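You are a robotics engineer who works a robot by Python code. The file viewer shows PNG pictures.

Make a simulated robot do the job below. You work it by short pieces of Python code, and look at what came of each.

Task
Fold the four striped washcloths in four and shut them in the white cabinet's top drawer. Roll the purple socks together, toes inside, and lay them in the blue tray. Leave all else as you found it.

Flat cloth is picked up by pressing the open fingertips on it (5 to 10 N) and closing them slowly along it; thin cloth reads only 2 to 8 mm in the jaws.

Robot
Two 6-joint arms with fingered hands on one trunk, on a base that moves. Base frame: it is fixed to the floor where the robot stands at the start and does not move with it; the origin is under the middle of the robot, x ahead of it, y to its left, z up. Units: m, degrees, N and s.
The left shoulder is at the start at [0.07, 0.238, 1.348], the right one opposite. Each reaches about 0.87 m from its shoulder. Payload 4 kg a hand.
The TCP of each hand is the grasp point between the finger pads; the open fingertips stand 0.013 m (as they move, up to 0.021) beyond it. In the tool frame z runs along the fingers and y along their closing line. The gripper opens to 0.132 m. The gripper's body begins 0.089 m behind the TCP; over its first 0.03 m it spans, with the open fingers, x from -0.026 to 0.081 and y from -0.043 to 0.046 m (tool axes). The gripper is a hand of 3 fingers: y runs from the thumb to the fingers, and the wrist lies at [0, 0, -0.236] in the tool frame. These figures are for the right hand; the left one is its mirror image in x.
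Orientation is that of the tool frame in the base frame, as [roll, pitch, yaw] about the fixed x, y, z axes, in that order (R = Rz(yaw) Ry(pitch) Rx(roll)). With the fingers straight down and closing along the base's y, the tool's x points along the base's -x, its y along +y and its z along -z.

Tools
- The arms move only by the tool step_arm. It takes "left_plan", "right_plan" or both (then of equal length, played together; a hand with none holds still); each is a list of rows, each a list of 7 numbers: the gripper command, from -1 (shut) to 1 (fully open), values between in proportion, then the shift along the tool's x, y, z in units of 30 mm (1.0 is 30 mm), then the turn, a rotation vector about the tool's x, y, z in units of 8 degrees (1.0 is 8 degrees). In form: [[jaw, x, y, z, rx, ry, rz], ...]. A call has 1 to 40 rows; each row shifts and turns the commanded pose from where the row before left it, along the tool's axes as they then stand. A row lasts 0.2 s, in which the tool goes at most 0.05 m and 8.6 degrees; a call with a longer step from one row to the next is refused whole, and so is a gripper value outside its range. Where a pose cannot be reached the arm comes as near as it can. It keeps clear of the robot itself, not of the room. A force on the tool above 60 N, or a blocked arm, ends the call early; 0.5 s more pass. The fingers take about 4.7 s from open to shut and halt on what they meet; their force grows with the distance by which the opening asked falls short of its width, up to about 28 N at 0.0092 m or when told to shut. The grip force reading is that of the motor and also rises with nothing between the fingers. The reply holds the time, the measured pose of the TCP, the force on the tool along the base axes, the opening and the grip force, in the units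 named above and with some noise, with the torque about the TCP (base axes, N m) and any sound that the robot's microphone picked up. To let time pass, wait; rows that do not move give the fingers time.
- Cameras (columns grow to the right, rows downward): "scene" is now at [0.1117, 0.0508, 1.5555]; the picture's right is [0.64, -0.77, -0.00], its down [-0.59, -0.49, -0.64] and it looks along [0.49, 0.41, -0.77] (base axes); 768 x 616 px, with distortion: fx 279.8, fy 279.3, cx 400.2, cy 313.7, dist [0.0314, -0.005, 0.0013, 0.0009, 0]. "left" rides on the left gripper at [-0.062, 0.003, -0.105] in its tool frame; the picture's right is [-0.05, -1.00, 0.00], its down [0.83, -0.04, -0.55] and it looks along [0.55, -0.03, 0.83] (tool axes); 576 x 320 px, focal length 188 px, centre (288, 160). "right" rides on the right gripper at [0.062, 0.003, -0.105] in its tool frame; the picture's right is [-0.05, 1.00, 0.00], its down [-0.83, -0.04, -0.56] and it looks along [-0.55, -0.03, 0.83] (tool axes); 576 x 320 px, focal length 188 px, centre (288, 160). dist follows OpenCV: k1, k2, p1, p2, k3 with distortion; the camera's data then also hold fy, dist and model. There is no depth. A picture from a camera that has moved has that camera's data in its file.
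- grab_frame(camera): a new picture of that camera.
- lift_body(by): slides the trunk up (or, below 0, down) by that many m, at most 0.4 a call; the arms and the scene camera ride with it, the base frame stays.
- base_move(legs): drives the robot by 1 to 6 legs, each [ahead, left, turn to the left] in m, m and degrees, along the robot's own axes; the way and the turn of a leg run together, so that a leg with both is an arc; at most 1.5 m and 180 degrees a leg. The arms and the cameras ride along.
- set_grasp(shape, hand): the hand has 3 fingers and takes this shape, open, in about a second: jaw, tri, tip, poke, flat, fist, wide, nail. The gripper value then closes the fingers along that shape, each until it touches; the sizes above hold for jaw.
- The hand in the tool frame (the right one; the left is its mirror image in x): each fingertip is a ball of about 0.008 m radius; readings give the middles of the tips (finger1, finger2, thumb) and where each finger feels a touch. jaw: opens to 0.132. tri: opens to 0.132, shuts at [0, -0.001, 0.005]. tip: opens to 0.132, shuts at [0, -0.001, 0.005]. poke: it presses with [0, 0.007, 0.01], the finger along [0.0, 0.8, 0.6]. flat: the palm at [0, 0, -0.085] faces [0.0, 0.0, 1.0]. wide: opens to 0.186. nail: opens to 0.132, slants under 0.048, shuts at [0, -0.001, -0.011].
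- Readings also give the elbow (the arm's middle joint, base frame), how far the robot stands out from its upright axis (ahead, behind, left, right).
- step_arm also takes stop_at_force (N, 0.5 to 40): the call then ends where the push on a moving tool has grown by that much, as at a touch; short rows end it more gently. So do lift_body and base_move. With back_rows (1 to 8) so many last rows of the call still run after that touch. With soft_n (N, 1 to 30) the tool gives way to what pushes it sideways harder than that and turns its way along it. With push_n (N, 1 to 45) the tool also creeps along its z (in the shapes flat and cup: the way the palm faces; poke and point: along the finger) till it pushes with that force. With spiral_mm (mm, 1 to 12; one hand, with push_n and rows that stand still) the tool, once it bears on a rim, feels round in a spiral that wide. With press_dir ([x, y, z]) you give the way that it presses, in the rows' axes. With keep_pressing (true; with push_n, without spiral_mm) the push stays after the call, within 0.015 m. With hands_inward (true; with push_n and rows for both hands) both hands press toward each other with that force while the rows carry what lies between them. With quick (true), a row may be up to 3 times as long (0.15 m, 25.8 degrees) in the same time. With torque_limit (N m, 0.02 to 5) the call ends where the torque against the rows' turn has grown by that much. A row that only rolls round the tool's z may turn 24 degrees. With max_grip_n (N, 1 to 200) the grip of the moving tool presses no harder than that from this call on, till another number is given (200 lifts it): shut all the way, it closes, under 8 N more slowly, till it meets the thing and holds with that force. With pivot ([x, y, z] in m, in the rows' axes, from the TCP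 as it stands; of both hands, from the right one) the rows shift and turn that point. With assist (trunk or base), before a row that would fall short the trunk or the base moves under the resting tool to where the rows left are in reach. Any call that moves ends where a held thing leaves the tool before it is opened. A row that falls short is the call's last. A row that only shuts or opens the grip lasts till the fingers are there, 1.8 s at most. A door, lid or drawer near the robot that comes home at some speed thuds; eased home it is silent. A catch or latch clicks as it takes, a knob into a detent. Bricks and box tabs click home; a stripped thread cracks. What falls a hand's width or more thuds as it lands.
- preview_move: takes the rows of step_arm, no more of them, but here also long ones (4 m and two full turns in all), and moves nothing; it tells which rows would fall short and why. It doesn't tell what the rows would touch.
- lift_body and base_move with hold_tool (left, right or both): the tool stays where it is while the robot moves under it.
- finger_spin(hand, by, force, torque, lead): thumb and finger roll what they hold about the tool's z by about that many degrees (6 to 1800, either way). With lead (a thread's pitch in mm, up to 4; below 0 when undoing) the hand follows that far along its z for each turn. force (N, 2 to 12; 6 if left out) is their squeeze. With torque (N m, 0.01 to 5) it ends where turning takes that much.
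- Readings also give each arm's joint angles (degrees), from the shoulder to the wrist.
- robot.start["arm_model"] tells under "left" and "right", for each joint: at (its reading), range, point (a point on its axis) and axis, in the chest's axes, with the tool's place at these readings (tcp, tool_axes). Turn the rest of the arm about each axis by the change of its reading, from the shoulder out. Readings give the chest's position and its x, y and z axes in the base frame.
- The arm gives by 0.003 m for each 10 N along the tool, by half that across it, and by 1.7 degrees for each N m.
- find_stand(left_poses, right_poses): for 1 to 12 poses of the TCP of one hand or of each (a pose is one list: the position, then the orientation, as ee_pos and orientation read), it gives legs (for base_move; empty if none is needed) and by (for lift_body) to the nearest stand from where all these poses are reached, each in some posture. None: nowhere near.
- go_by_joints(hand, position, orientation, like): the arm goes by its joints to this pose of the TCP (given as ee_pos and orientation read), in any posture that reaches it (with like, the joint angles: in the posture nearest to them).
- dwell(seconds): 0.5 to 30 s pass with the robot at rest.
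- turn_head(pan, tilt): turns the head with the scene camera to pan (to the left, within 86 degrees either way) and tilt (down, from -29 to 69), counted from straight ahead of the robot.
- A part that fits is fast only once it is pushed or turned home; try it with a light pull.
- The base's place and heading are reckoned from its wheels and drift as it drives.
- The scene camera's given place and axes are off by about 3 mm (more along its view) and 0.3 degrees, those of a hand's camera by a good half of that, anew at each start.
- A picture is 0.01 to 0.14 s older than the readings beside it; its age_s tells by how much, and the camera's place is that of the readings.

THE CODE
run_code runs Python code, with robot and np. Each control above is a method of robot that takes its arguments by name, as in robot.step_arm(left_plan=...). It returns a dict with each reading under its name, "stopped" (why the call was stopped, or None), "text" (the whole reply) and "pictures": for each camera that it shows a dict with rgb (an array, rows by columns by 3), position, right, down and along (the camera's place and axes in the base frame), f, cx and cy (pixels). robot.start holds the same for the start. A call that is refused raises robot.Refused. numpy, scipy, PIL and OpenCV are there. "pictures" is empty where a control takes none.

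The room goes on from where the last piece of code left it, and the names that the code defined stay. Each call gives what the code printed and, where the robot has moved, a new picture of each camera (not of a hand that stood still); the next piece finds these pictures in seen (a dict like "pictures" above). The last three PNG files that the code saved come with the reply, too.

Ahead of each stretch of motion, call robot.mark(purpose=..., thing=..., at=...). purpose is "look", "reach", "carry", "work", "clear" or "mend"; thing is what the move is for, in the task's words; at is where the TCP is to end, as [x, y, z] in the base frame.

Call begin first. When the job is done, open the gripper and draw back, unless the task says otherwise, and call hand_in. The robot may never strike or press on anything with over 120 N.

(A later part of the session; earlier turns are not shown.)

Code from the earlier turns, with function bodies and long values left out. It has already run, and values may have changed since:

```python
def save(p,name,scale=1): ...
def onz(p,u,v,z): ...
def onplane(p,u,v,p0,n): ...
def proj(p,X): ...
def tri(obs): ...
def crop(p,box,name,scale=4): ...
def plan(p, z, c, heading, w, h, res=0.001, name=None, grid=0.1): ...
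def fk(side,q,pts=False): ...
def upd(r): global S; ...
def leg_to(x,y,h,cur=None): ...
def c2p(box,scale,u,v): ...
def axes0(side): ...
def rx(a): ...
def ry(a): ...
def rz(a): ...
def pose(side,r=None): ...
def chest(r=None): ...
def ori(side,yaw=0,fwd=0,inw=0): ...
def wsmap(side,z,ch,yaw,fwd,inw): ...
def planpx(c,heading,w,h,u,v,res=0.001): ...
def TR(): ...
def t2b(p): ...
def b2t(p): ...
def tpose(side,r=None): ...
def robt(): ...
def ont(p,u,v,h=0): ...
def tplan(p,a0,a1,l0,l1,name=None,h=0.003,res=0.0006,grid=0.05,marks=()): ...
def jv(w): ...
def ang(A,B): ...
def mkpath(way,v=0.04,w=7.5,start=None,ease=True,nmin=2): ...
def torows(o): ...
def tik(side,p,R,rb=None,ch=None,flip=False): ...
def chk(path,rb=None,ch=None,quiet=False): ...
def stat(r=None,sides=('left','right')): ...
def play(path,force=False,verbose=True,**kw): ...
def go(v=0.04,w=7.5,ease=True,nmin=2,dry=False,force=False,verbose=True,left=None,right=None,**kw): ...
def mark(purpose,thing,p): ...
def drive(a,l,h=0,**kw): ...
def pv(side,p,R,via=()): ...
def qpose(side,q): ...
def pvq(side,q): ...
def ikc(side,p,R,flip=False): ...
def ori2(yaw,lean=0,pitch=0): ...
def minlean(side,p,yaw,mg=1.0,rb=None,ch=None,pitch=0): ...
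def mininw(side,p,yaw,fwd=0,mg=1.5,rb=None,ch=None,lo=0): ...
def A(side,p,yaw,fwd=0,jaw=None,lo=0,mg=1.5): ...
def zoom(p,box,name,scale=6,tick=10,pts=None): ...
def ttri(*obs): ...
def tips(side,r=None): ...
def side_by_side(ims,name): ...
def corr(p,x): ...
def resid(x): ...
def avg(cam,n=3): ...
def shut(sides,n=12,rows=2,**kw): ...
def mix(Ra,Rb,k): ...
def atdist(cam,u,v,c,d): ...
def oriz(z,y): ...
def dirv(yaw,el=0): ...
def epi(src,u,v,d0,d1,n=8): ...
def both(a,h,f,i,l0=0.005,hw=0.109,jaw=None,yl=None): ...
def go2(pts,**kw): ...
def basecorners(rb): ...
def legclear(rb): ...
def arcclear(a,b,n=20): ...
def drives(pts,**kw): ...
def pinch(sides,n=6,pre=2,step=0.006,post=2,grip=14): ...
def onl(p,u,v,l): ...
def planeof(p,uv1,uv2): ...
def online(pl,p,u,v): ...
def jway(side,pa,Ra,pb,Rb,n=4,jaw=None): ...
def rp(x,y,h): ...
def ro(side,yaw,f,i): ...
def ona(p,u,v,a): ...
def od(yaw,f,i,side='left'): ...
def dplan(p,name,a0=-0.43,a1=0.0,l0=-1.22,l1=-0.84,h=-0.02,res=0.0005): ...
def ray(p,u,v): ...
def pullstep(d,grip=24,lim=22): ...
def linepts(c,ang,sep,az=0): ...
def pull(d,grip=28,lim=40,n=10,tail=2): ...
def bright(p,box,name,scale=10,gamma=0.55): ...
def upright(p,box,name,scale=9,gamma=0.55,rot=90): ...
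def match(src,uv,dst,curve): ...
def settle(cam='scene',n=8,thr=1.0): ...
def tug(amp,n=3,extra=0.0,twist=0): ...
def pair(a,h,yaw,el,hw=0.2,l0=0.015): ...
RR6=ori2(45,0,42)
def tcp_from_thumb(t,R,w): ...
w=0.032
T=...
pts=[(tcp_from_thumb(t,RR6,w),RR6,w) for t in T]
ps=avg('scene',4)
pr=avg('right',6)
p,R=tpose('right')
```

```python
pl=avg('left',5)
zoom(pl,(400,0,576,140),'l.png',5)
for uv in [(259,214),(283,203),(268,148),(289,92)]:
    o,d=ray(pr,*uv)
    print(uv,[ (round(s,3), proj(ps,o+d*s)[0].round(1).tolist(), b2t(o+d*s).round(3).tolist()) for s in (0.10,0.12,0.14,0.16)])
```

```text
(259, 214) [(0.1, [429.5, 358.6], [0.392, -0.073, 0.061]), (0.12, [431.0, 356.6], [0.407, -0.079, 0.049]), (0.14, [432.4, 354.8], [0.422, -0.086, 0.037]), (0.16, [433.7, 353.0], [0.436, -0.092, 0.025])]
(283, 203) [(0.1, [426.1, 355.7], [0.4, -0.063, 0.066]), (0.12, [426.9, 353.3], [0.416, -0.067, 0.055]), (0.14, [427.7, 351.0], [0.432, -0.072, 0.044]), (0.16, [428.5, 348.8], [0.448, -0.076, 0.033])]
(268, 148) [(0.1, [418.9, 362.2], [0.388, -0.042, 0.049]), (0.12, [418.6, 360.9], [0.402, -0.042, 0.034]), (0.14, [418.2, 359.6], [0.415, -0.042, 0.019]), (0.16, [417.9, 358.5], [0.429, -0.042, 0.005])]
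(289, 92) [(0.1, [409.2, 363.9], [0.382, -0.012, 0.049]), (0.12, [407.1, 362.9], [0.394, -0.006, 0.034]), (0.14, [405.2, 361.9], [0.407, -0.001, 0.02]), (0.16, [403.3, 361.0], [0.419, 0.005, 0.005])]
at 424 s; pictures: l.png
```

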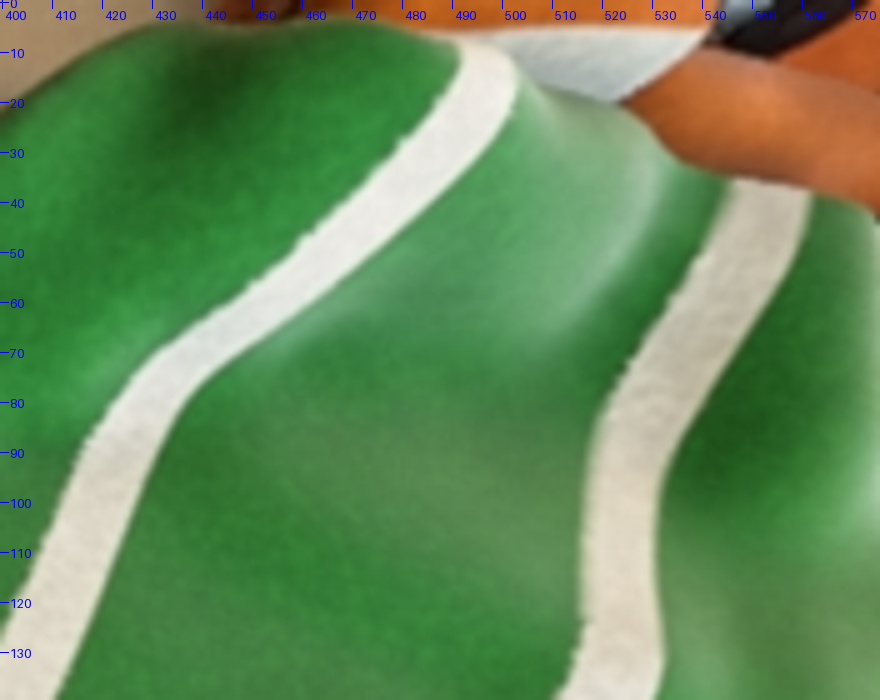

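```python
p,R=tpose('right')
G=p+R@np.array([-0.012,-0.004,0.002])
mark('mend','orange striped washcloth',G)
go(right=[(G,R,0.02)],v=0.01,nmin=3,verbose=False)
shut(['right'],14)
pr=avg('right',3); upright(pr,(160,60,400,260),'r0.png',scale=3,gamma=0.7,rot=0)
pts=[((0.425,-0.075,0.06),R,None),((0.44,-0.165,0.055),ori2(48,0,48),None)]
go(right=pts,v=0.02)
ps=avg('scene',4); pr=avg('right',4)
tplan(ps,0.2,0.55,-0.3,0.3,'s.png',res=0.0006)
```

```text
right p [ 0.4182 -0.0473  0.0355] F [-0.2 -0.5 -0.6] w 0.0078 grip 13.7 tip h [0.0307 0.0305 0.0226]
t 426.1 chest 1.345 stopped None ['left_mean force: [-1.51, 1.37, 0.66]', 'right_mean force: [0.58, -0.24, -0.66]', "right joints allow a turn about the tool's z of: [220.0, -110.0]"]
right rows 9 min margin 3.6 at row 1 [ 19.  -7.   0.  65.  26. -55. -54.] end q [ 23.   8.   0.  58.  53. -57. -69.] max joint step 5 min elbow h 0.28
right err mm [ 1.4 -0.1 -0.3] deg 0.3
right p [ 0.4414 -0.1651  0.0547] F [-0.2  2.6 -1.4] w 0.0064 grip 14.2 tip h [0.0513 0.05   0.0415]
t 428.3 chest 1.345 stopped None ["right joints allow a turn about the tool's z of: [240.0, -100.0]"]
at 429 s; pictures: scene, right, r0.png, s.png
```

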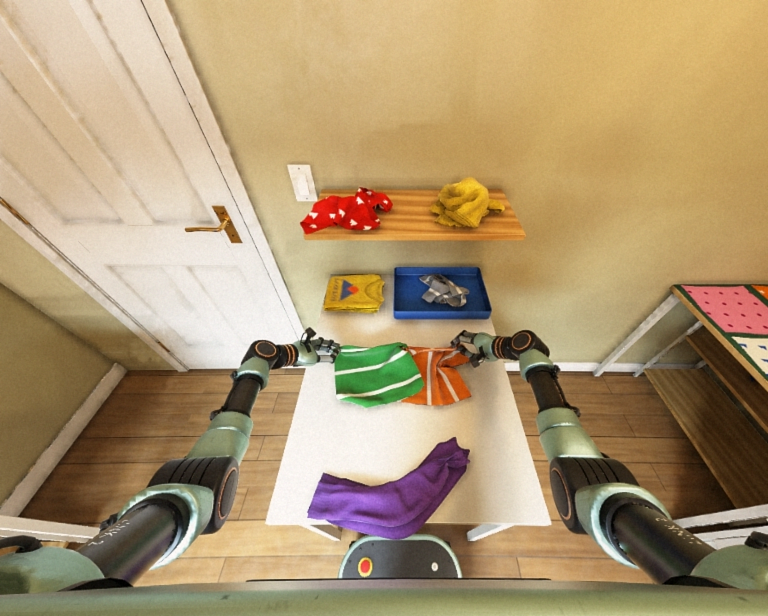

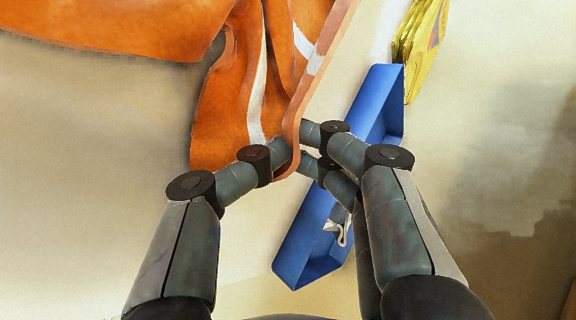

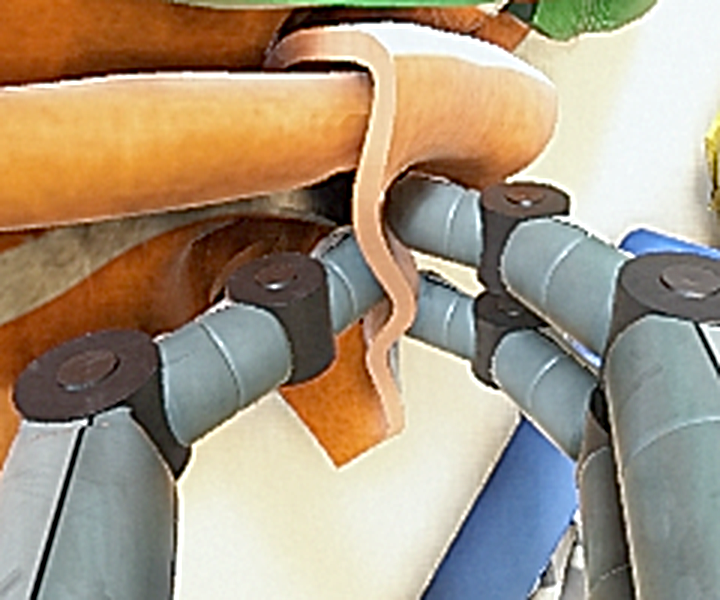

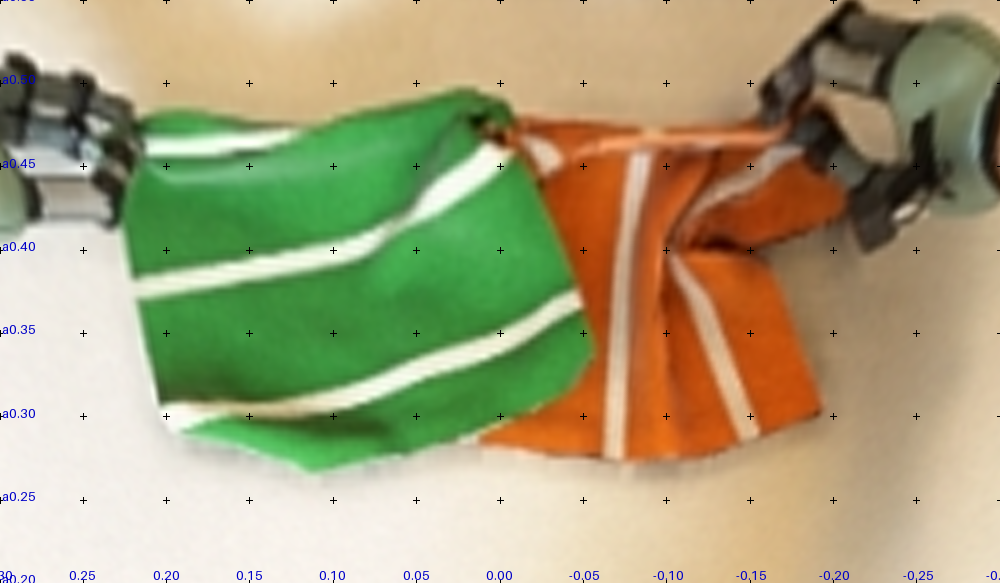

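```python
pL,RLc=tpose('left'); pR,RRc=tpose('right')
d=np.array([-0.01,0.075,0])
mark('mend','green and orange striped washcloths',pL+d)
go(left=[(pL+d+[0,0,-0.005],RLc,None)],right=[(pR+d+[0,0.008,0],RRc,None)],v=0.02)
pL,RLc=tpose('left')
go(left=[(pL,RLc,0.02)],v=0.02,nmin=3,verbose=False)
RL7=ori2(-55,0,45)
print(tik('left',(0.32,0.04,0.03),RL7)[:2])
pts=[(pL-RLc[:,2]*0.025+[0,0,0.012],RLc,0.03),((0.34,0.25,0.11),mix(RLc,RL7,0.55),0.04),((0.275,0.115,0.09),RL7,0.04)]
mark('reach','green striped washcloth',(0.32,0.04,0.03))
go(left=pts,v=0.025)
ps=avg('scene',4); pl=avg('left',5)
tplan(ps,0.2,0.55,-0.25,0.35,'s.png',res=0.0006)
zoom(pl,(140,0,440,240),'l.png',4)
```

```text
left rows 7 min margin 23.1 at row 1 [ 24.  12.   0.  51.  64. -54.  10.] end q [ 26.  18.   0.  44.  73. -57.   2.] max joint step 2 min elbow h 0.29
right rows 7 min margin 9.8 at row 7 [ 21.  -1.   0.  63.  41. -55. -63.] end q [ 21.  -1.   0.  63.  41. -55. -63.] max joint step 2 min elbow h 0.28
left err mm [ 0.4  1.1 -0.7] deg 0.1
right err mm [-0.7  0.6 -0.1] deg 0.2
left p [0.4294 0.2963 0.0368] F [ 1.5 -0.   1.1] w 0.0 grip 21.9 tip h [0.0339 0.0157 0.0255]
right p [ 0.4307 -0.0815  0.0546] F [-0.   0.8 -1.2] w 0.0064 grip 14.3 tip h [0.0512 0.0499 0.0414]
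t 431.2 chest 1.345 stopped None ["left joints allow a turn about the tool's z of: [170.0, -170.0]", "right joints allow a turn about the tool's z of: [230.0, -110.0]"]
(array([  3.6658, -11.283 ,   0.    ,  80.5842,  29.2165, -60.684 , -66.1614]), np.float64(-1.9829567648693533))
left rows 17 min margin 8.6 at row 17 [ -5.  -1.   0. 103.  37. -72. -59.] end q [ -5.  -1.   0. 103.  37. -72. -59.] max joint step 7 min elbow h 0.25
left err mm [-0.8  0.2 -0.1] deg 0.2
left p [0.2742 0.1152 0.0899] F [1.8 1.5 0.9] w 0.0375 grip 0.1 tip h [0.0971 0.0977 0.0588]
t 438.8 chest 1.345 stopped None ["left joints allow a turn about the tool's z of: [110.0, -230.0]"]
at 439 s; pictures: scene, right, left, s.png, l.png
```

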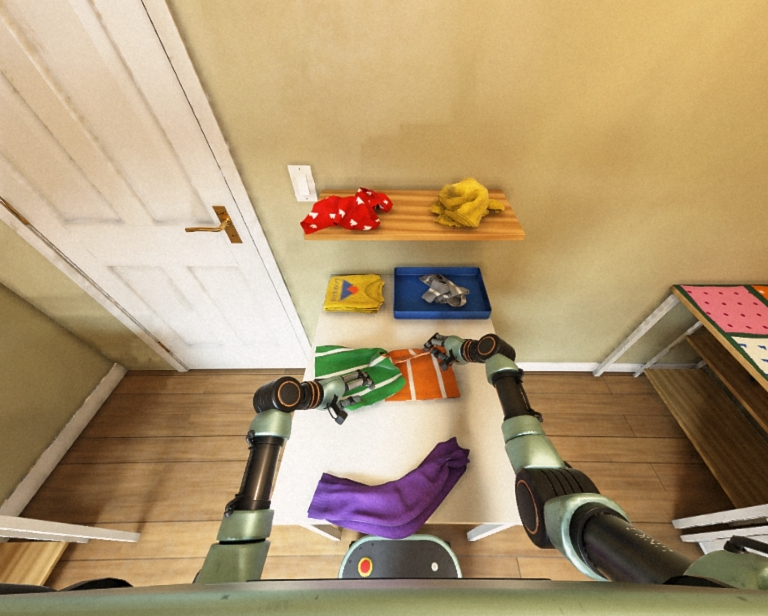

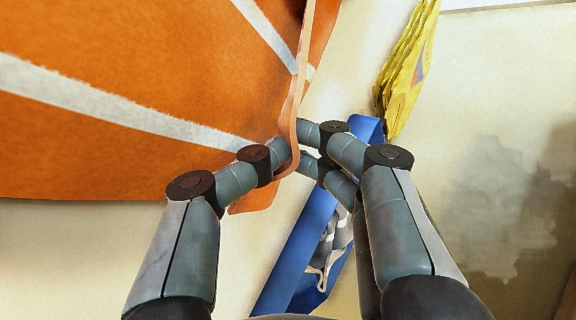

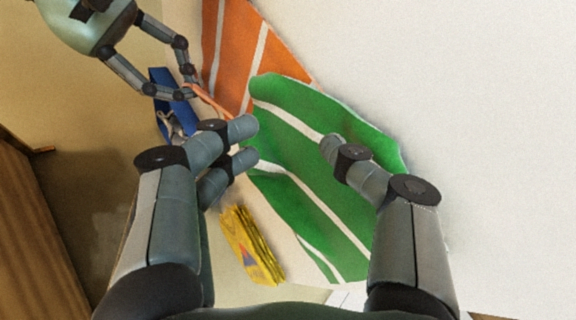

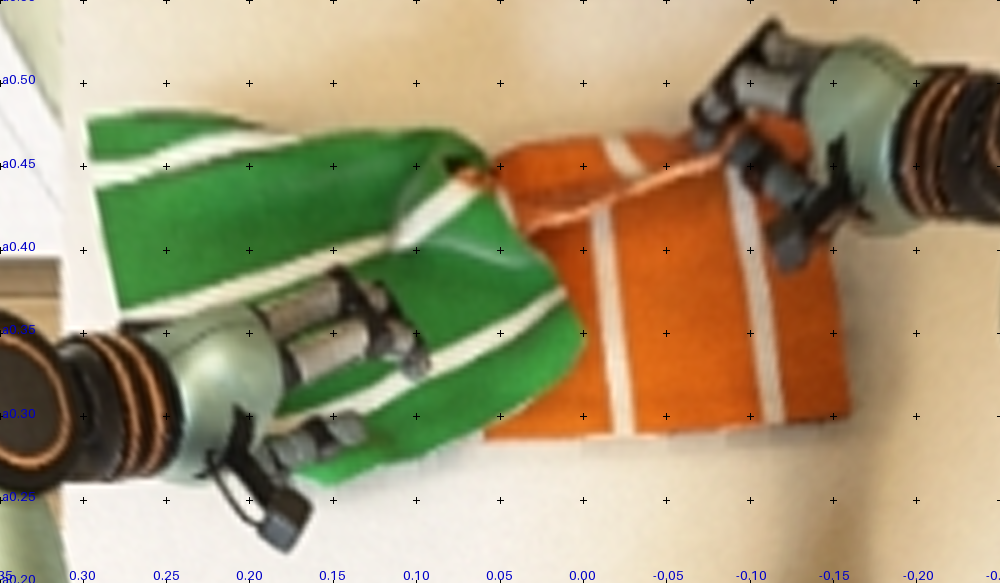

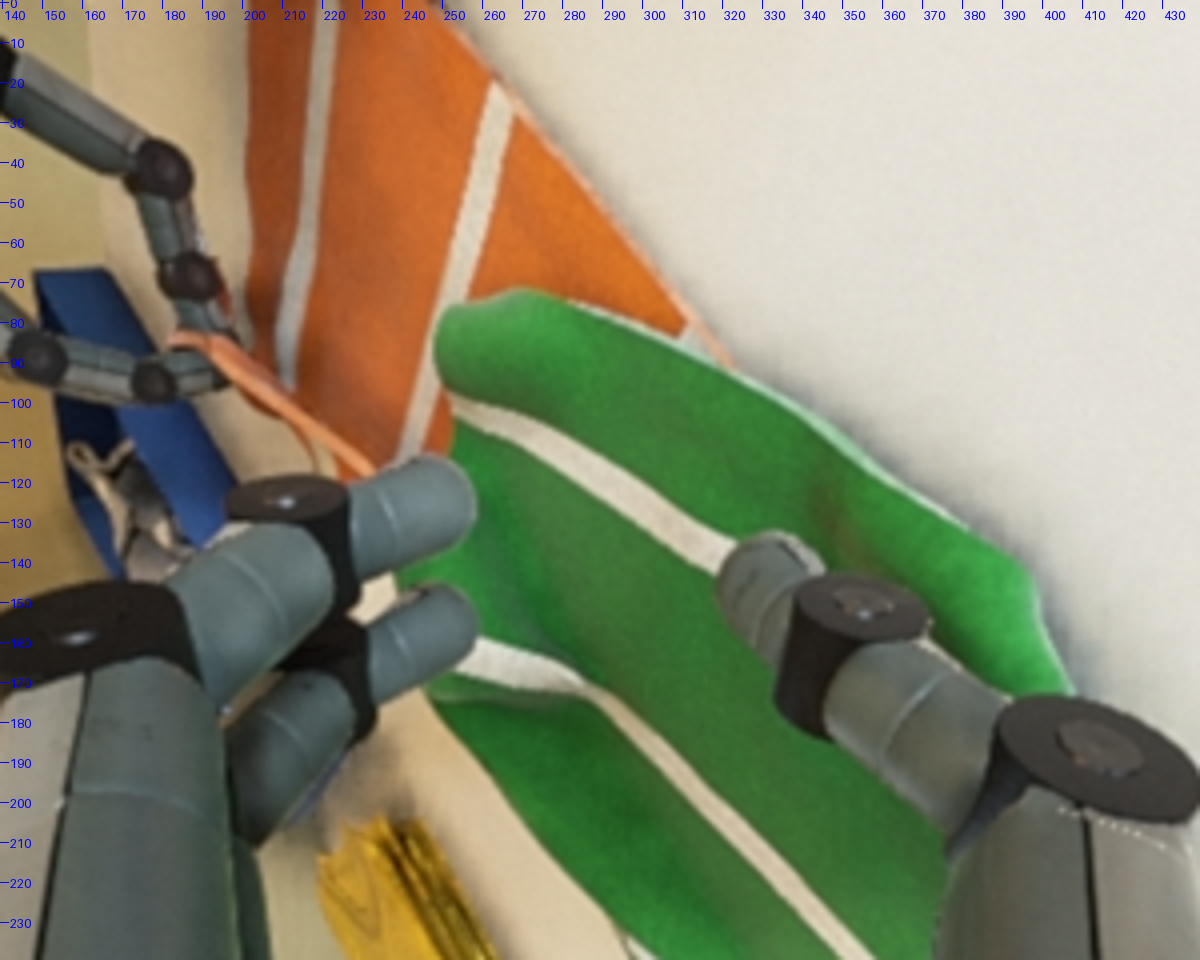

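```python
RR7=ori2(58,0,62); tr=(0.34,0.0,0.44)
RL8=oriz(dirv(-60,-8),dirv(30)); tl=(0.235,0.19,0.15)
Rp=[((0.41,-0.06,0.17),mix(RRc,RR7,0.3),None),((0.37,-0.02,0.32),mix(RRc,RR7,0.7),None),(tr,RR7,None)]
Lp=[((0.245,0.15,0.12),mix(RL7,RL8,0.35),None),((0.235,0.18,0.145),mix(RL7,RL8,0.75),None),(tl,RL8,None)]
go(left=Lp,right=Rp,v=0.03,dry=True)
mark('mend','green and orange striped washcloths',tr)
go(left=Lp,right=Rp,v=0.027)
settle()
ps=avg('scene',4); pl=avg('left',4); pr=avg('right',4)
zoom(ps,(320,250,480,420),'s.png',6)
zoom(pl,(140,0,440,240),'l.png',4)
zoom(pr,(0,0,320,220),'r.png',3)
```

```text
left rows 16 min margin 10.4 at row 1 [ -6.   1.   0. 103.  40. -72. -57.] end q [-15.  24.   0.  93. 112. -58. -10.] max joint step 7 min elbow h 0.25
right rows 16 min margin -1.1 at row 16 [  27.  -13.    0.  120.   37. -103.  -33.] end q [  27.  -13.    0.  120.   37. -103.  -33.] max joint step 6 min elbow h 0.27
left rows 17 min margin 10.4 at row 1 [ -6.   1.   0. 103.  40. -72. -57.] end q [-15.  24.   0.  93. 112. -58. -10.] max joint step 7 min elbow h 0.25
right rows 17 min margin -1.1 at row 17 [  27.  -13.    0.  120.   37. -103.  -33.] end q [  27.  -13.    0.  120.   37. -103.  -33.] max joint step 6 min elbow h 0.27
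left rows 17 min margin 10.4 at row 1 [ -6.   1.   0. 103.  40. -72. -57.] end q [-15.  24.   0.  93. 112. -58. -10.] max joint step 7 min elbow h 0.25
right rows 17 min margin -1.1 at row 17 [  27.  -13.    0.  120.   37. -103.  -33.] end q [  27.  -13.    0.  120.   37. -103.  -33.] max joint step 6 min elbow h 0.27
Traceback (most recent call last):
  File "code170", line 7, in <module>
    go(left=Lp,right=Rp,v=0.027)
    ~~^^^^^^^^^^^^^^^^^^^^^^^^^^
  File "code14", line 83, in go
    return play(path,force=force,verbose=verbose,**kw)
  File "code14", line 68, in play
    chk(path); raise RuntimeError('path not feasible')
               ^^^^^^^^^^^^^^^^^^^^^^^^^^^^^^^^^^^^^^^
RuntimeError: path not feasible
at 439 s; pictures: none, as the robot has not moved
```

```python
RR7=ori2(60,0,66); tr=(0.34,-0.01,0.44)
Rp=[((0.41,-0.06,0.17),mix(RRc,RR7,0.3),None),((0.37,-0.025,0.32),mix(RRc,RR7,0.7),None),(tr,RR7,None)]
mark('mend','green and orange striped washcloths',tr)
go(left=Lp,right=Rp,v=0.027)
settle()
ps=avg('scene',4); pl=avg('left',4); pr=avg('right',4)
zoom(ps,(320,250,480,420),'s.png',6)
zoom(pl,(140,0,440,240),'l.png',4)
zoom(pr,(0,0,320,220),'r.png',3)
```

```text
left rows 17 min margin 10.4 at row 1 [ -6.   1.   0. 103.  40. -72. -57.] end q [-15.  24.   0.  93. 112. -58. -10.] max joint step 7 min elbow h 0.25
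right rows 17 min margin 4.0 at row 13 [ 19.  -6.   0. 114.  43. -90. -40.] end q [ 26.  -7.   0. 120.  46. -97. -32.] max joint step 6 min elbow h 0.27
left err mm [-1.   0.1  0.1] deg 0.2
right err mm [-3.2  0.5 -0.1] deg 0.2
left p [0.234  0.1901 0.1501] F [2.6 2.5 0.2] w 0.0375 grip 0.0 tip h [0.1533 0.1292 0.1425]
right p [ 0.3368 -0.0095  0.4399] F [ 0.3 -0.8 -2.2] w 0.0062 grip 14.2 tip h [0.4381 0.4376 0.4262]
t 442.7 chest 1.345 stopped None ["left joints allow a turn about the tool's z of: [160.0, -180.0]", "right joints allow a turn about the tool's z of: [200.0, -140.0]"]
diff 1237; diff 712; diff 587; diff 0;
at 445 s; pictures: scene, right, left, s.png, l.png, r.png
```

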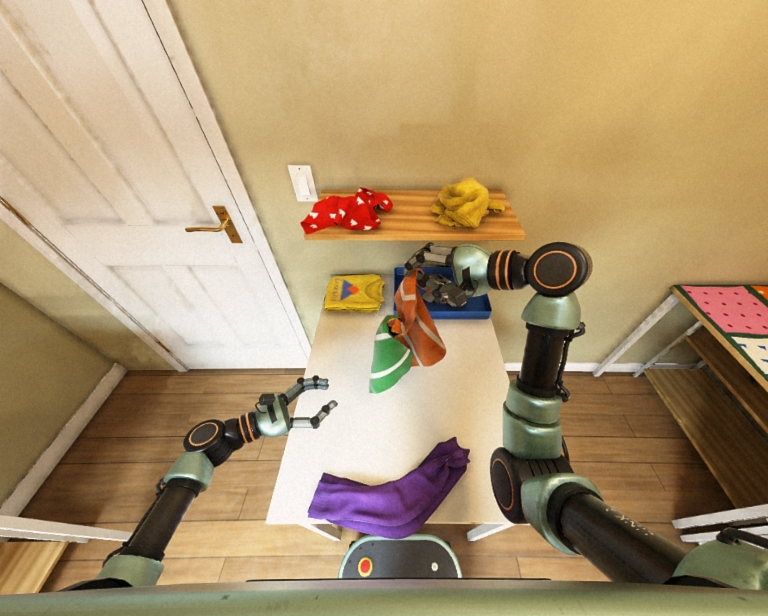

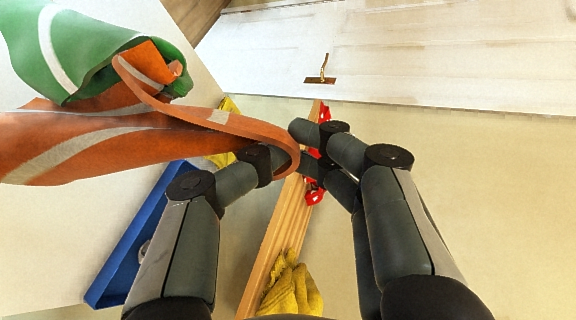

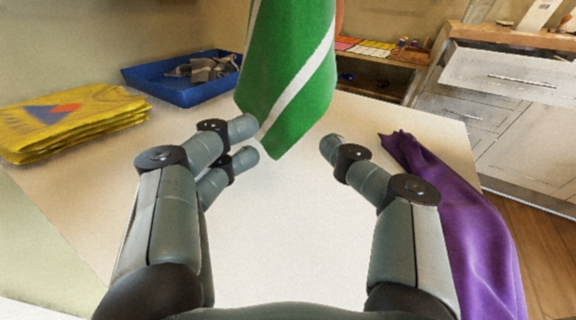

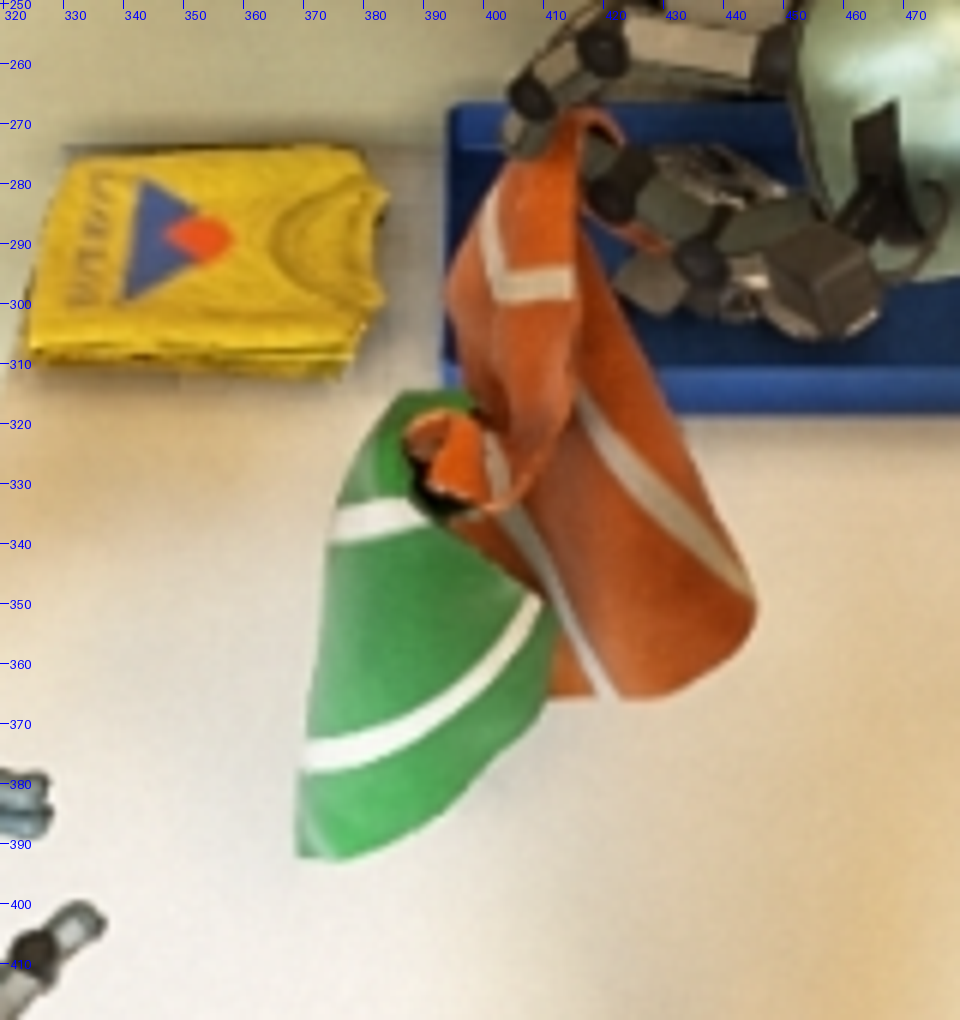

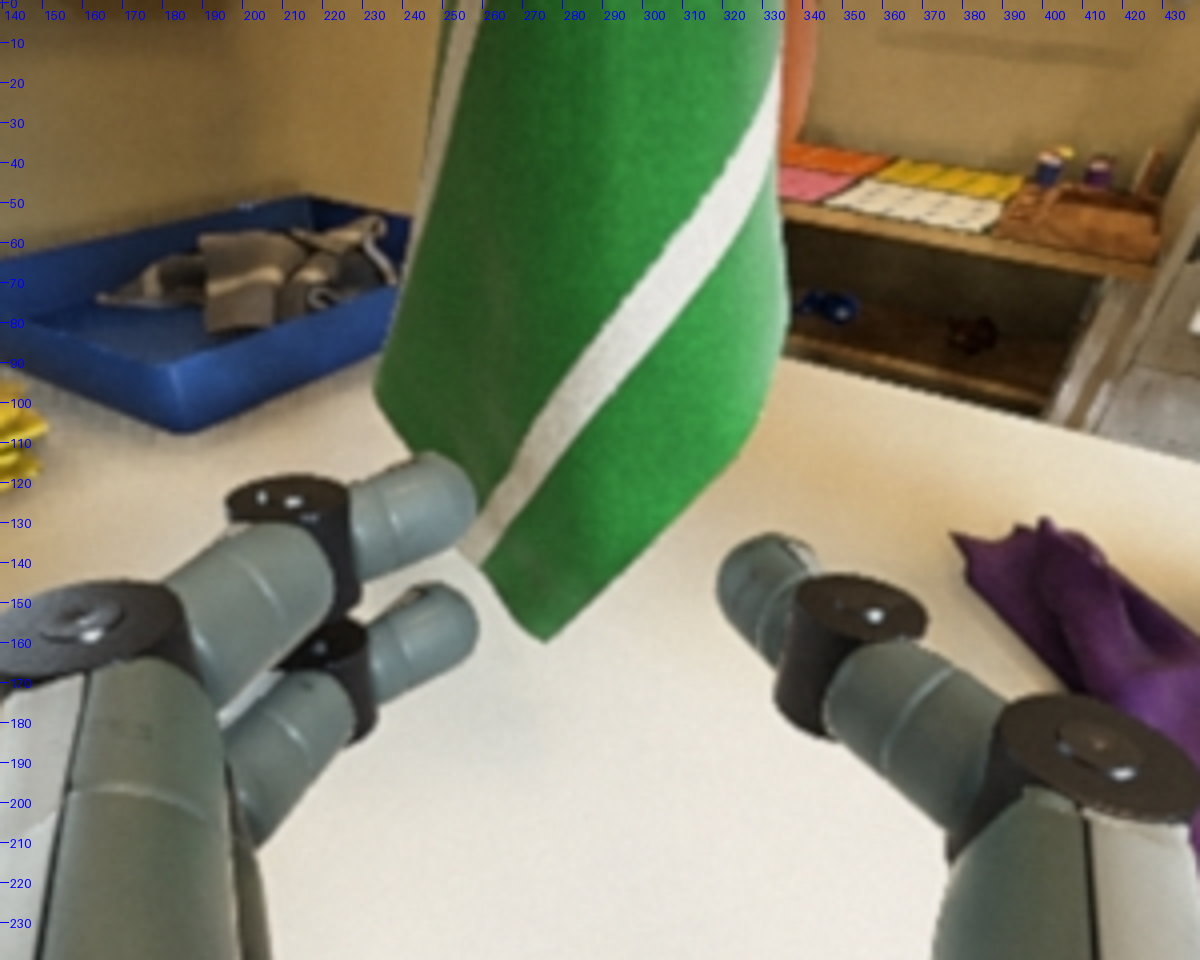

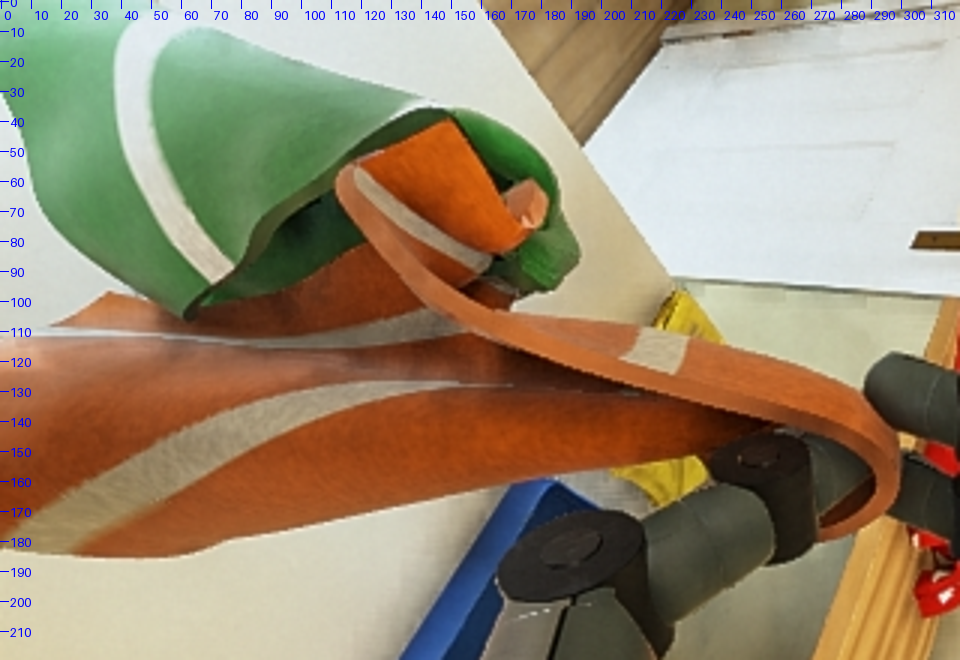

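```python
pr=avg('right',8); ps=avg('scene',8)
upright(pr,(90,15,210,120),'r.png',scale=9,gamma=0.65,rot=0)
zoom(ps,(360,305,450,400),'s.png',10,5)
print('P1?',match(pr,(63,106),ps,[(409,349),(412,352),(412,360),(410,367),(403,375)]))
for uv in [(12,65),(30,83),(45,94)]:
    print(uv,match(pr,uv,ps,[(412,352),(412,360),(410,367),(403,375),(395,384),(385,390),(375,393)]))
print('stripe1 end',ttri((ps,409,349.5),(pr,75,92)))
print('O1',ttri((ps,391.5,330),(pr,148,39)))
print('bight',ttri((ps,403,334.5),(pr,113,58)))
print('P2',match(pl,(275.5,160),ps,[(369,385),(369,392),(375,393),(380,392)]))
```

```text
P1? (array([ 0.3216, -0.0142,  0.1837]), array([0.1, 0. ]), array([412. , 355.6]))
(12, 65) (array([ 0.2772, -0.0078,  0.2026]), array([0.3, 0.1]), array([410., 367.]))
(30, 83) (array([ 0.2951, -0.0099,  0.1812]), array([0., 0.]), array([410.5 , 365.25]))
(45, 94) (array([0.3316, 0.0043, 0.0763]), array([0., 0.]), array([404.05, 373.8 ]))
stripe1 end (array([ 0.3071, -0.0052,  0.2313]), array([0., 0.]))
O1 (array([0.287 , 0.0333, 0.3292]), array([0.3, 1. ]))
bight (array([0.2844, 0.0096, 0.3177]), array([0.2, 1. ]))
P2 (array([0.3015, 0.1034, 0.043 ]), array([0., 0.]), array([369. , 389.2]))
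at 445 s; pictures: r.png, s.png
```

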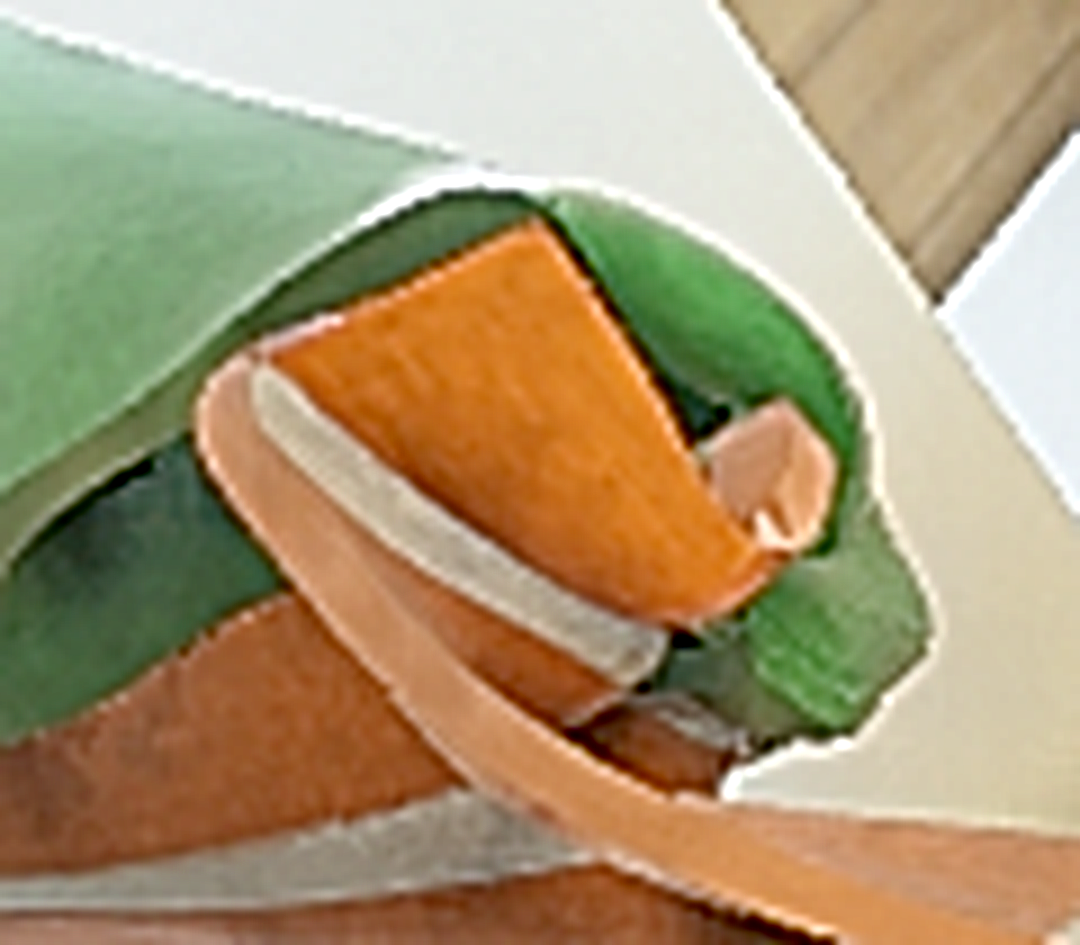

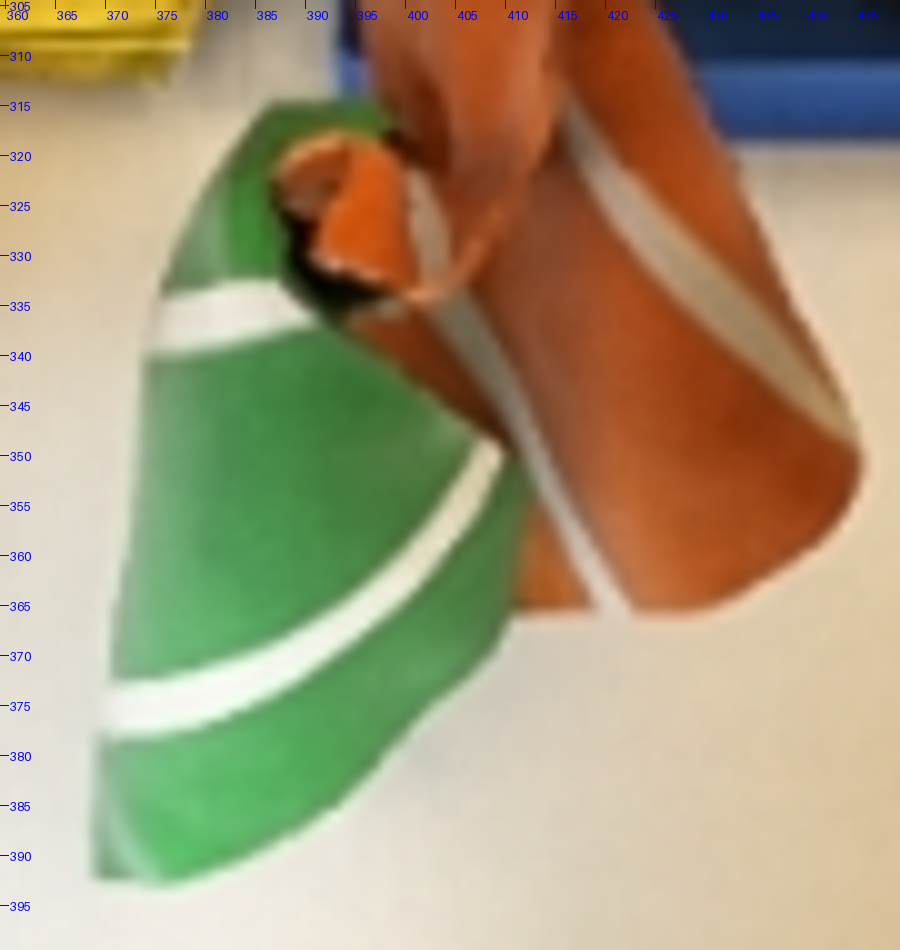

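```python
pl=avg('left',5)
P2=match(pl,(275.5,160),ps,[(369,385),(369,392),(375,393),(380,392)])[0]
for uv,c in [((257,139),[(368,365),(368,380),(368,392)]),((234,97),[(370,345),(369,365),(368,385)]),((300,136),[(369,392),(375,393),(385,390)]),((324,113),[(369,392),(375,393),(385,390),(395,384)])]:
    X=match(pl,uv,ps,c); print(uv,X,X[0]-P2)
for yaw in (75,85,95):
    for pit in (66,75,85):
        for a in (0.34,0.40):
            q,m=tik('right',(a,0.0,0.5),ori2(yaw,0,pit))[:2]; print(yaw,pit,a,None if q is None else q.round(),round(m,1))
```

```text
(257, 139) (array([0.3313, 0.1062, 0.0701]), array([0.4, 0.2]), array([368.  , 374.75])) [0.0298 0.0029 0.0272]
(234, 97) (array([0.3691, 0.1009, 0.119 ]), array([0.1, 0. ]), array([369.55, 354.  ])) [ 0.0676 -0.0024  0.076 ]
(300, 136) (array([0.2868, 0.0594, 0.0658]), array([0., 0.]), array([384. , 390.3])) [-0.0147 -0.044   0.0228]
(324, 113) (array([0.2508, 0.0797, 0.1233]), array([0., 0.]), array([374.4, 392.9])) [-0.0507 -0.0237  0.0803]
75 66 0.34 [  40.   -3.    0.  108.   62. -104.  -32.] 11.5
75 66 0.4 [ 47.  -2.   0.  93.  61. -99. -39.] 15.6
75 75 0.34 [ 35.   0.   0. 109.  69. -94. -35.] 14.4
75 75 0.4 [ 43.   0.   0.  94.  69. -91. -42.] 16.4
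75 85 0.34 [ 29.   2.   0. 109.  77. -83. -40.] 14.5
75 85 0.4 [ 38.   1.   0.  94.  77. -82. -47.] 16.3
85 66 0.34 [  44.   -1.    0.   99.   70. -106.  -38.] 8.7
85 66 0.4 [  52.   -1.    0.   82.   68. -103.  -47.] 12.0
85 75 0.34 [ 40.   1.   0. 100.  78. -98. -41.] 17.0
85 75 0.4 [ 48.   1.   0.  83.  76. -96. -49.] 18.9
85 85 0.34 [ 35.   3.   0.  99.  86. -89. -46.] 17.0
85 85 0.4 [ 44.   2.   0.  82.  85. -89. -54.] 18.8
95 66 0.34 [  49.   -1.    0.   89.   76. -111.  -45.] 4.2
95 66 0.4 [  58.   -1.    0.   70.   73. -108.  -56.] 7.0
95 75 0.34 [  45.    1.    0.   89.   84. -104.  -48.] 11.1
95 75 0.4 [  55.    1.    0.   70.   81. -103.  -57.] 12.3
95 85 0.34 [ 41.   2.   0.  88.  91. -97. -51.] 18.0
95 85 0.4 [ 51.   2.   0.  69.  90. -97. -61.] 17.6
at 445 s; pictures: none, as the robot has not moved
```

```python
tr=(0.34,-0.01,0.51)
RL9=oriz(dirv(-22,-8),dirv(68))
G=P2+np.array([0.0,-0.003,0.07+0.026])
print(tik('left',G,RL9)[:2],tik('right',tr,RR7)[:2])
pre=G-RL9[:,2]*0.055
mark('reach','green striped washcloth',G)
go(right=[(tr,RR7,None)],left=[(pre,RL9,0.036)],v=0.012)
settle('left')
ps=avg('scene',4); pl=avg('left',4)
zoom(ps,(330,290,450,420),'s.png',7,5)
zoom(pl,(180,20,400,220),'l.png',5)
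```

```text
(array([-20.5231, -12.8743,   0.    ,  98.8986,  84.6215, -24.0555, -11.1491]), np.float64(-3.5743084052651817)) (array([  36.4394,   -7.0749,    0.    ,  119.7022,   46.9336, -103.4526,  -23.158 ]), np.float64(7.631523799807924))
left rows 8 min margin -1.1 at row 8 [-30. -10.   0. 107.  90. -25. -14.] end q [-30. -10.   0. 107.  90. -25. -14.] max joint step 7 min elbow h 0.27
right rows 8 min margin 4.5 at row 1 [ 26.  -7.   0. 121.  46. -98. -31.] end q [  36.   -7.    0.  120.   47. -103.  -23.] max joint step 2 min elbow h 0.29
left rows 8 min margin -1.1 at row 8 [-30. -10.   0. 107.  90. -25. -14.] end q [-30. -10.   0. 107.  90. -25. -14.] max joint step 7 min elbow h 0.27
right rows 8 min margin 4.5 at row 1 [ 26.  -7.   0. 121.  46. -98. -31.] end q [  36.   -7.    0.  120.   47. -103.  -23.] max joint step 2 min elbow h 0.29
Traceback (most recent call last):
  File "code174", line 7, in <module>
    go(right=[(tr,RR7,None)],left=[(pre,RL9,0.036)],v=0.012)
    ~~^^^^^^^^^^^^^^^^^^^^^^^^^^^^^^^^^^^^^^^^^^^^^^^^^^^^^^
  File "code14", line 83, in go
    return play(path,force=force,verbose=verbose,**kw)
  File "code14", line 68, in play
    chk(path); raise RuntimeError('path not feasible')
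               ^^^^^^^^^^^^^^^^^^^^^^^^^^^^^^^^^^^^^^^
RuntimeError: path not feasible
at 445 s; pictures: none, as the robot has not moved
```

```python
RL9=oriz(dirv(-34,-8),dirv(56))
print(tik('left',G,RL9)[:2])
pre=G-RL9[:,2]*0.055
mark('reach','green striped washcloth',G)
go(right=[(tr,RR7,None)],left=[(pre,RL9,0.036)],v=0.012)
settle('left')
ps=avg('scene',4); pl=avg('left',4)
zoom(ps,(330,290,450,420),'s.png',7,5)
zoom(pl,(180,20,400,220),'l.png',5)
```

```text
(array([-16.4716,  -4.4074,   0.    ,  96.9811,  85.4453, -34.2587,  -5.1667]), np.float64(4.892604598948264))
left rows 8 min margin 10.7 at row 8 [-25.   1.   0. 104.  92. -33.  -6.] end q [-25.   1.   0. 104.  92. -33.  -6.] max joint step 4 min elbow h 0.26
right rows 8 min margin 4.5 at row 1 [ 26.  -7.   0. 121.  46. -98. -31.] end q [  36.   -7.    0.  120.   47. -103.  -23.] max joint step 2 min elbow h 0.29
left err mm [ 1.  -0.1  0.3] deg 0.4
right err mm [ 0.9 -0.9 -0.3] deg 0.1
left p [0.2573 0.1308 0.1469] F [1.  1.4 0.3] w 0.035 grip 0.0 tip h [0.1497 0.1263 0.1384]
right p [ 0.3409 -0.0109  0.5097] F [ 0.4 -0.5 -2.1] w 0.0062 grip 13.8 tip h [0.5079 0.5073 0.496 ]
t 447.1 chest 1.345 stopped None ["left joints allow a turn about the tool's z of: [160.0, -180.0]", "right joints allow a turn about the tool's z of: [190.0, -150.0]"]
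diff 166; diff 84007; diff 27189; diff 0;
at 448 s; pictures: scene, right, left, s.png, l.png
```

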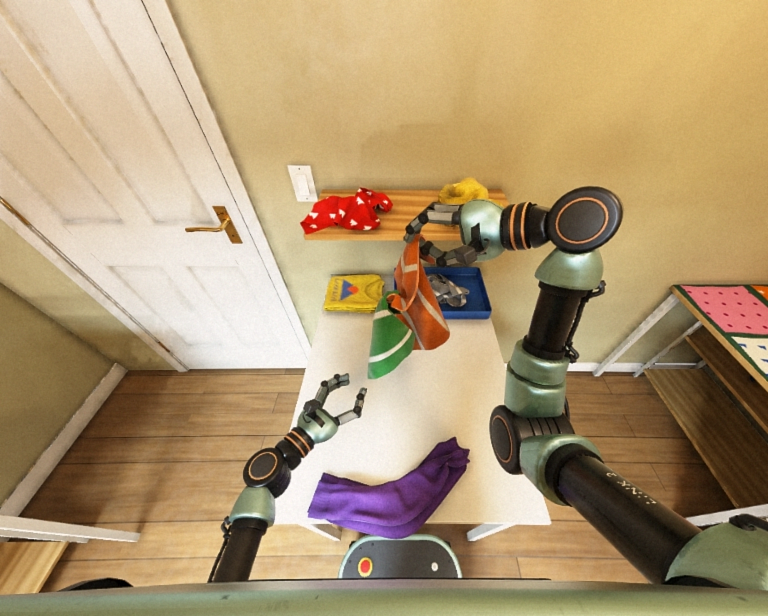

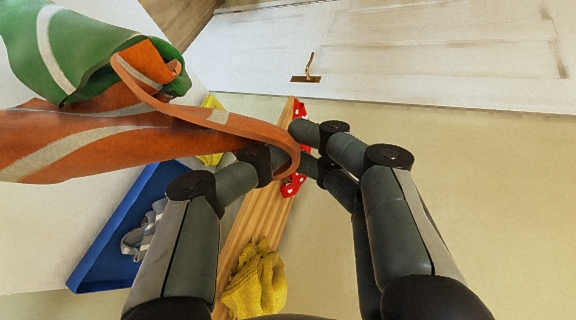

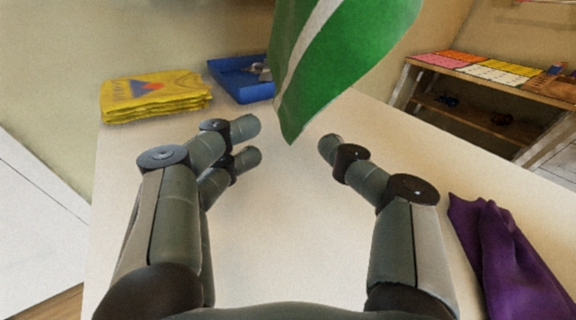

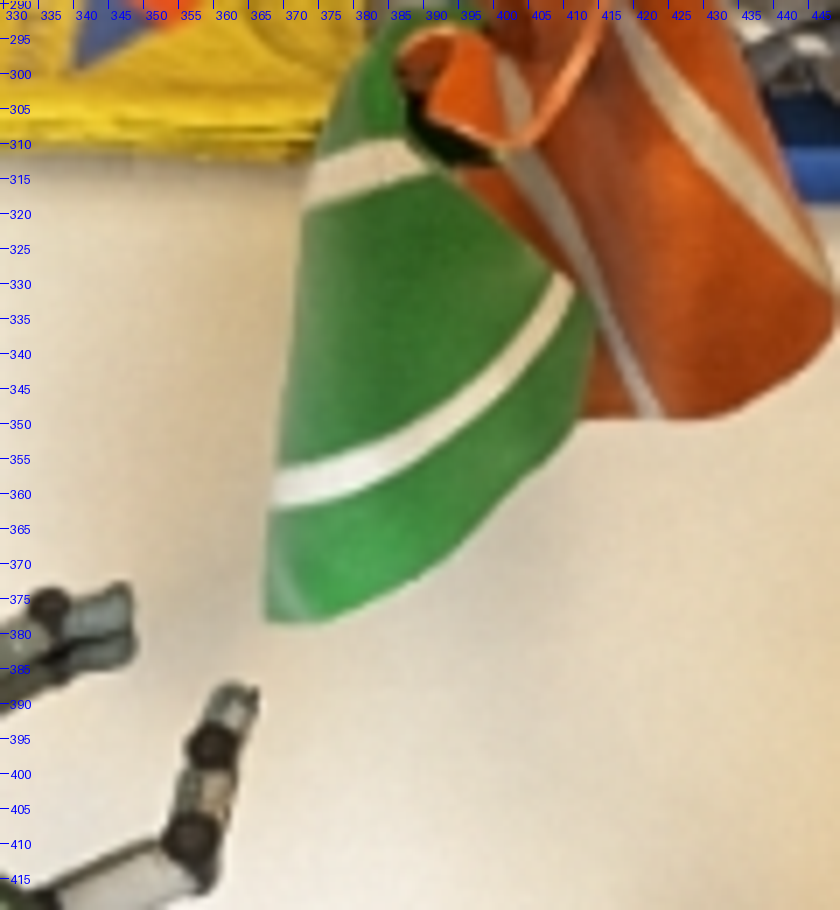

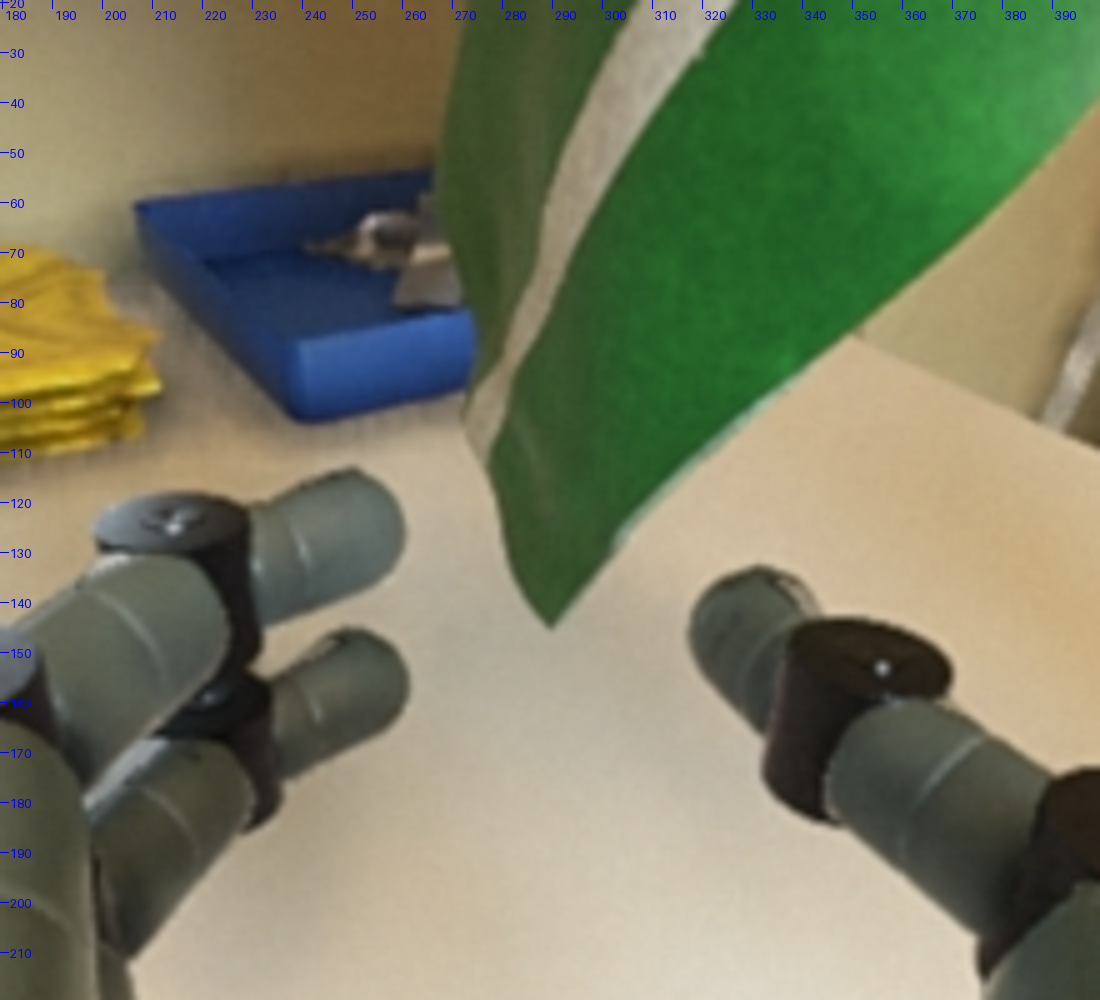

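```python
X=match(pl,(290,145),ps,[(367,365),(367,378),(374,378)]); print(X, proj(pl,t2b(P2+[0.002,-0.001,0.07])))
p,R=tpose('left')
for uv,c in [((275,108),[(368,350),(367,365),(367,378)]),((303,127),[(367,372),(367,378),(375,378.5)]),((335,97),[(367,372),(367,378),(375,378.5),(385,375)])]:
    Y=match(pl,uv,ps,c); print(Y,(Y[0]-p)@R)
print((X[0]-p)@R)
```

```text
(array([0.3006, 0.0974, 0.1081]), array([0.1, 0. ]), array([369.1, 378. ])) [[284.4174 140.9504]]
(array([0.3215, 0.1023, 0.1394]), array([0.3, 0.1]), array([367., 365.])) [-0.0027  0.0124  0.0695]
(array([0.2837, 0.0981, 0.1385]), array([0.1, 0. ]), array([367.4  , 378.025])) [ 0.0024 -0.0123  0.0409]
(array([0.2663, 0.0873, 0.1691]), array([0.1, 0. ]), array([370.2, 378.2])) [-0.0266 -0.031   0.0282]
[ 0.0305 -0.0033  0.0596]
at 448 s; pictures: none, as the robot has not moved
```

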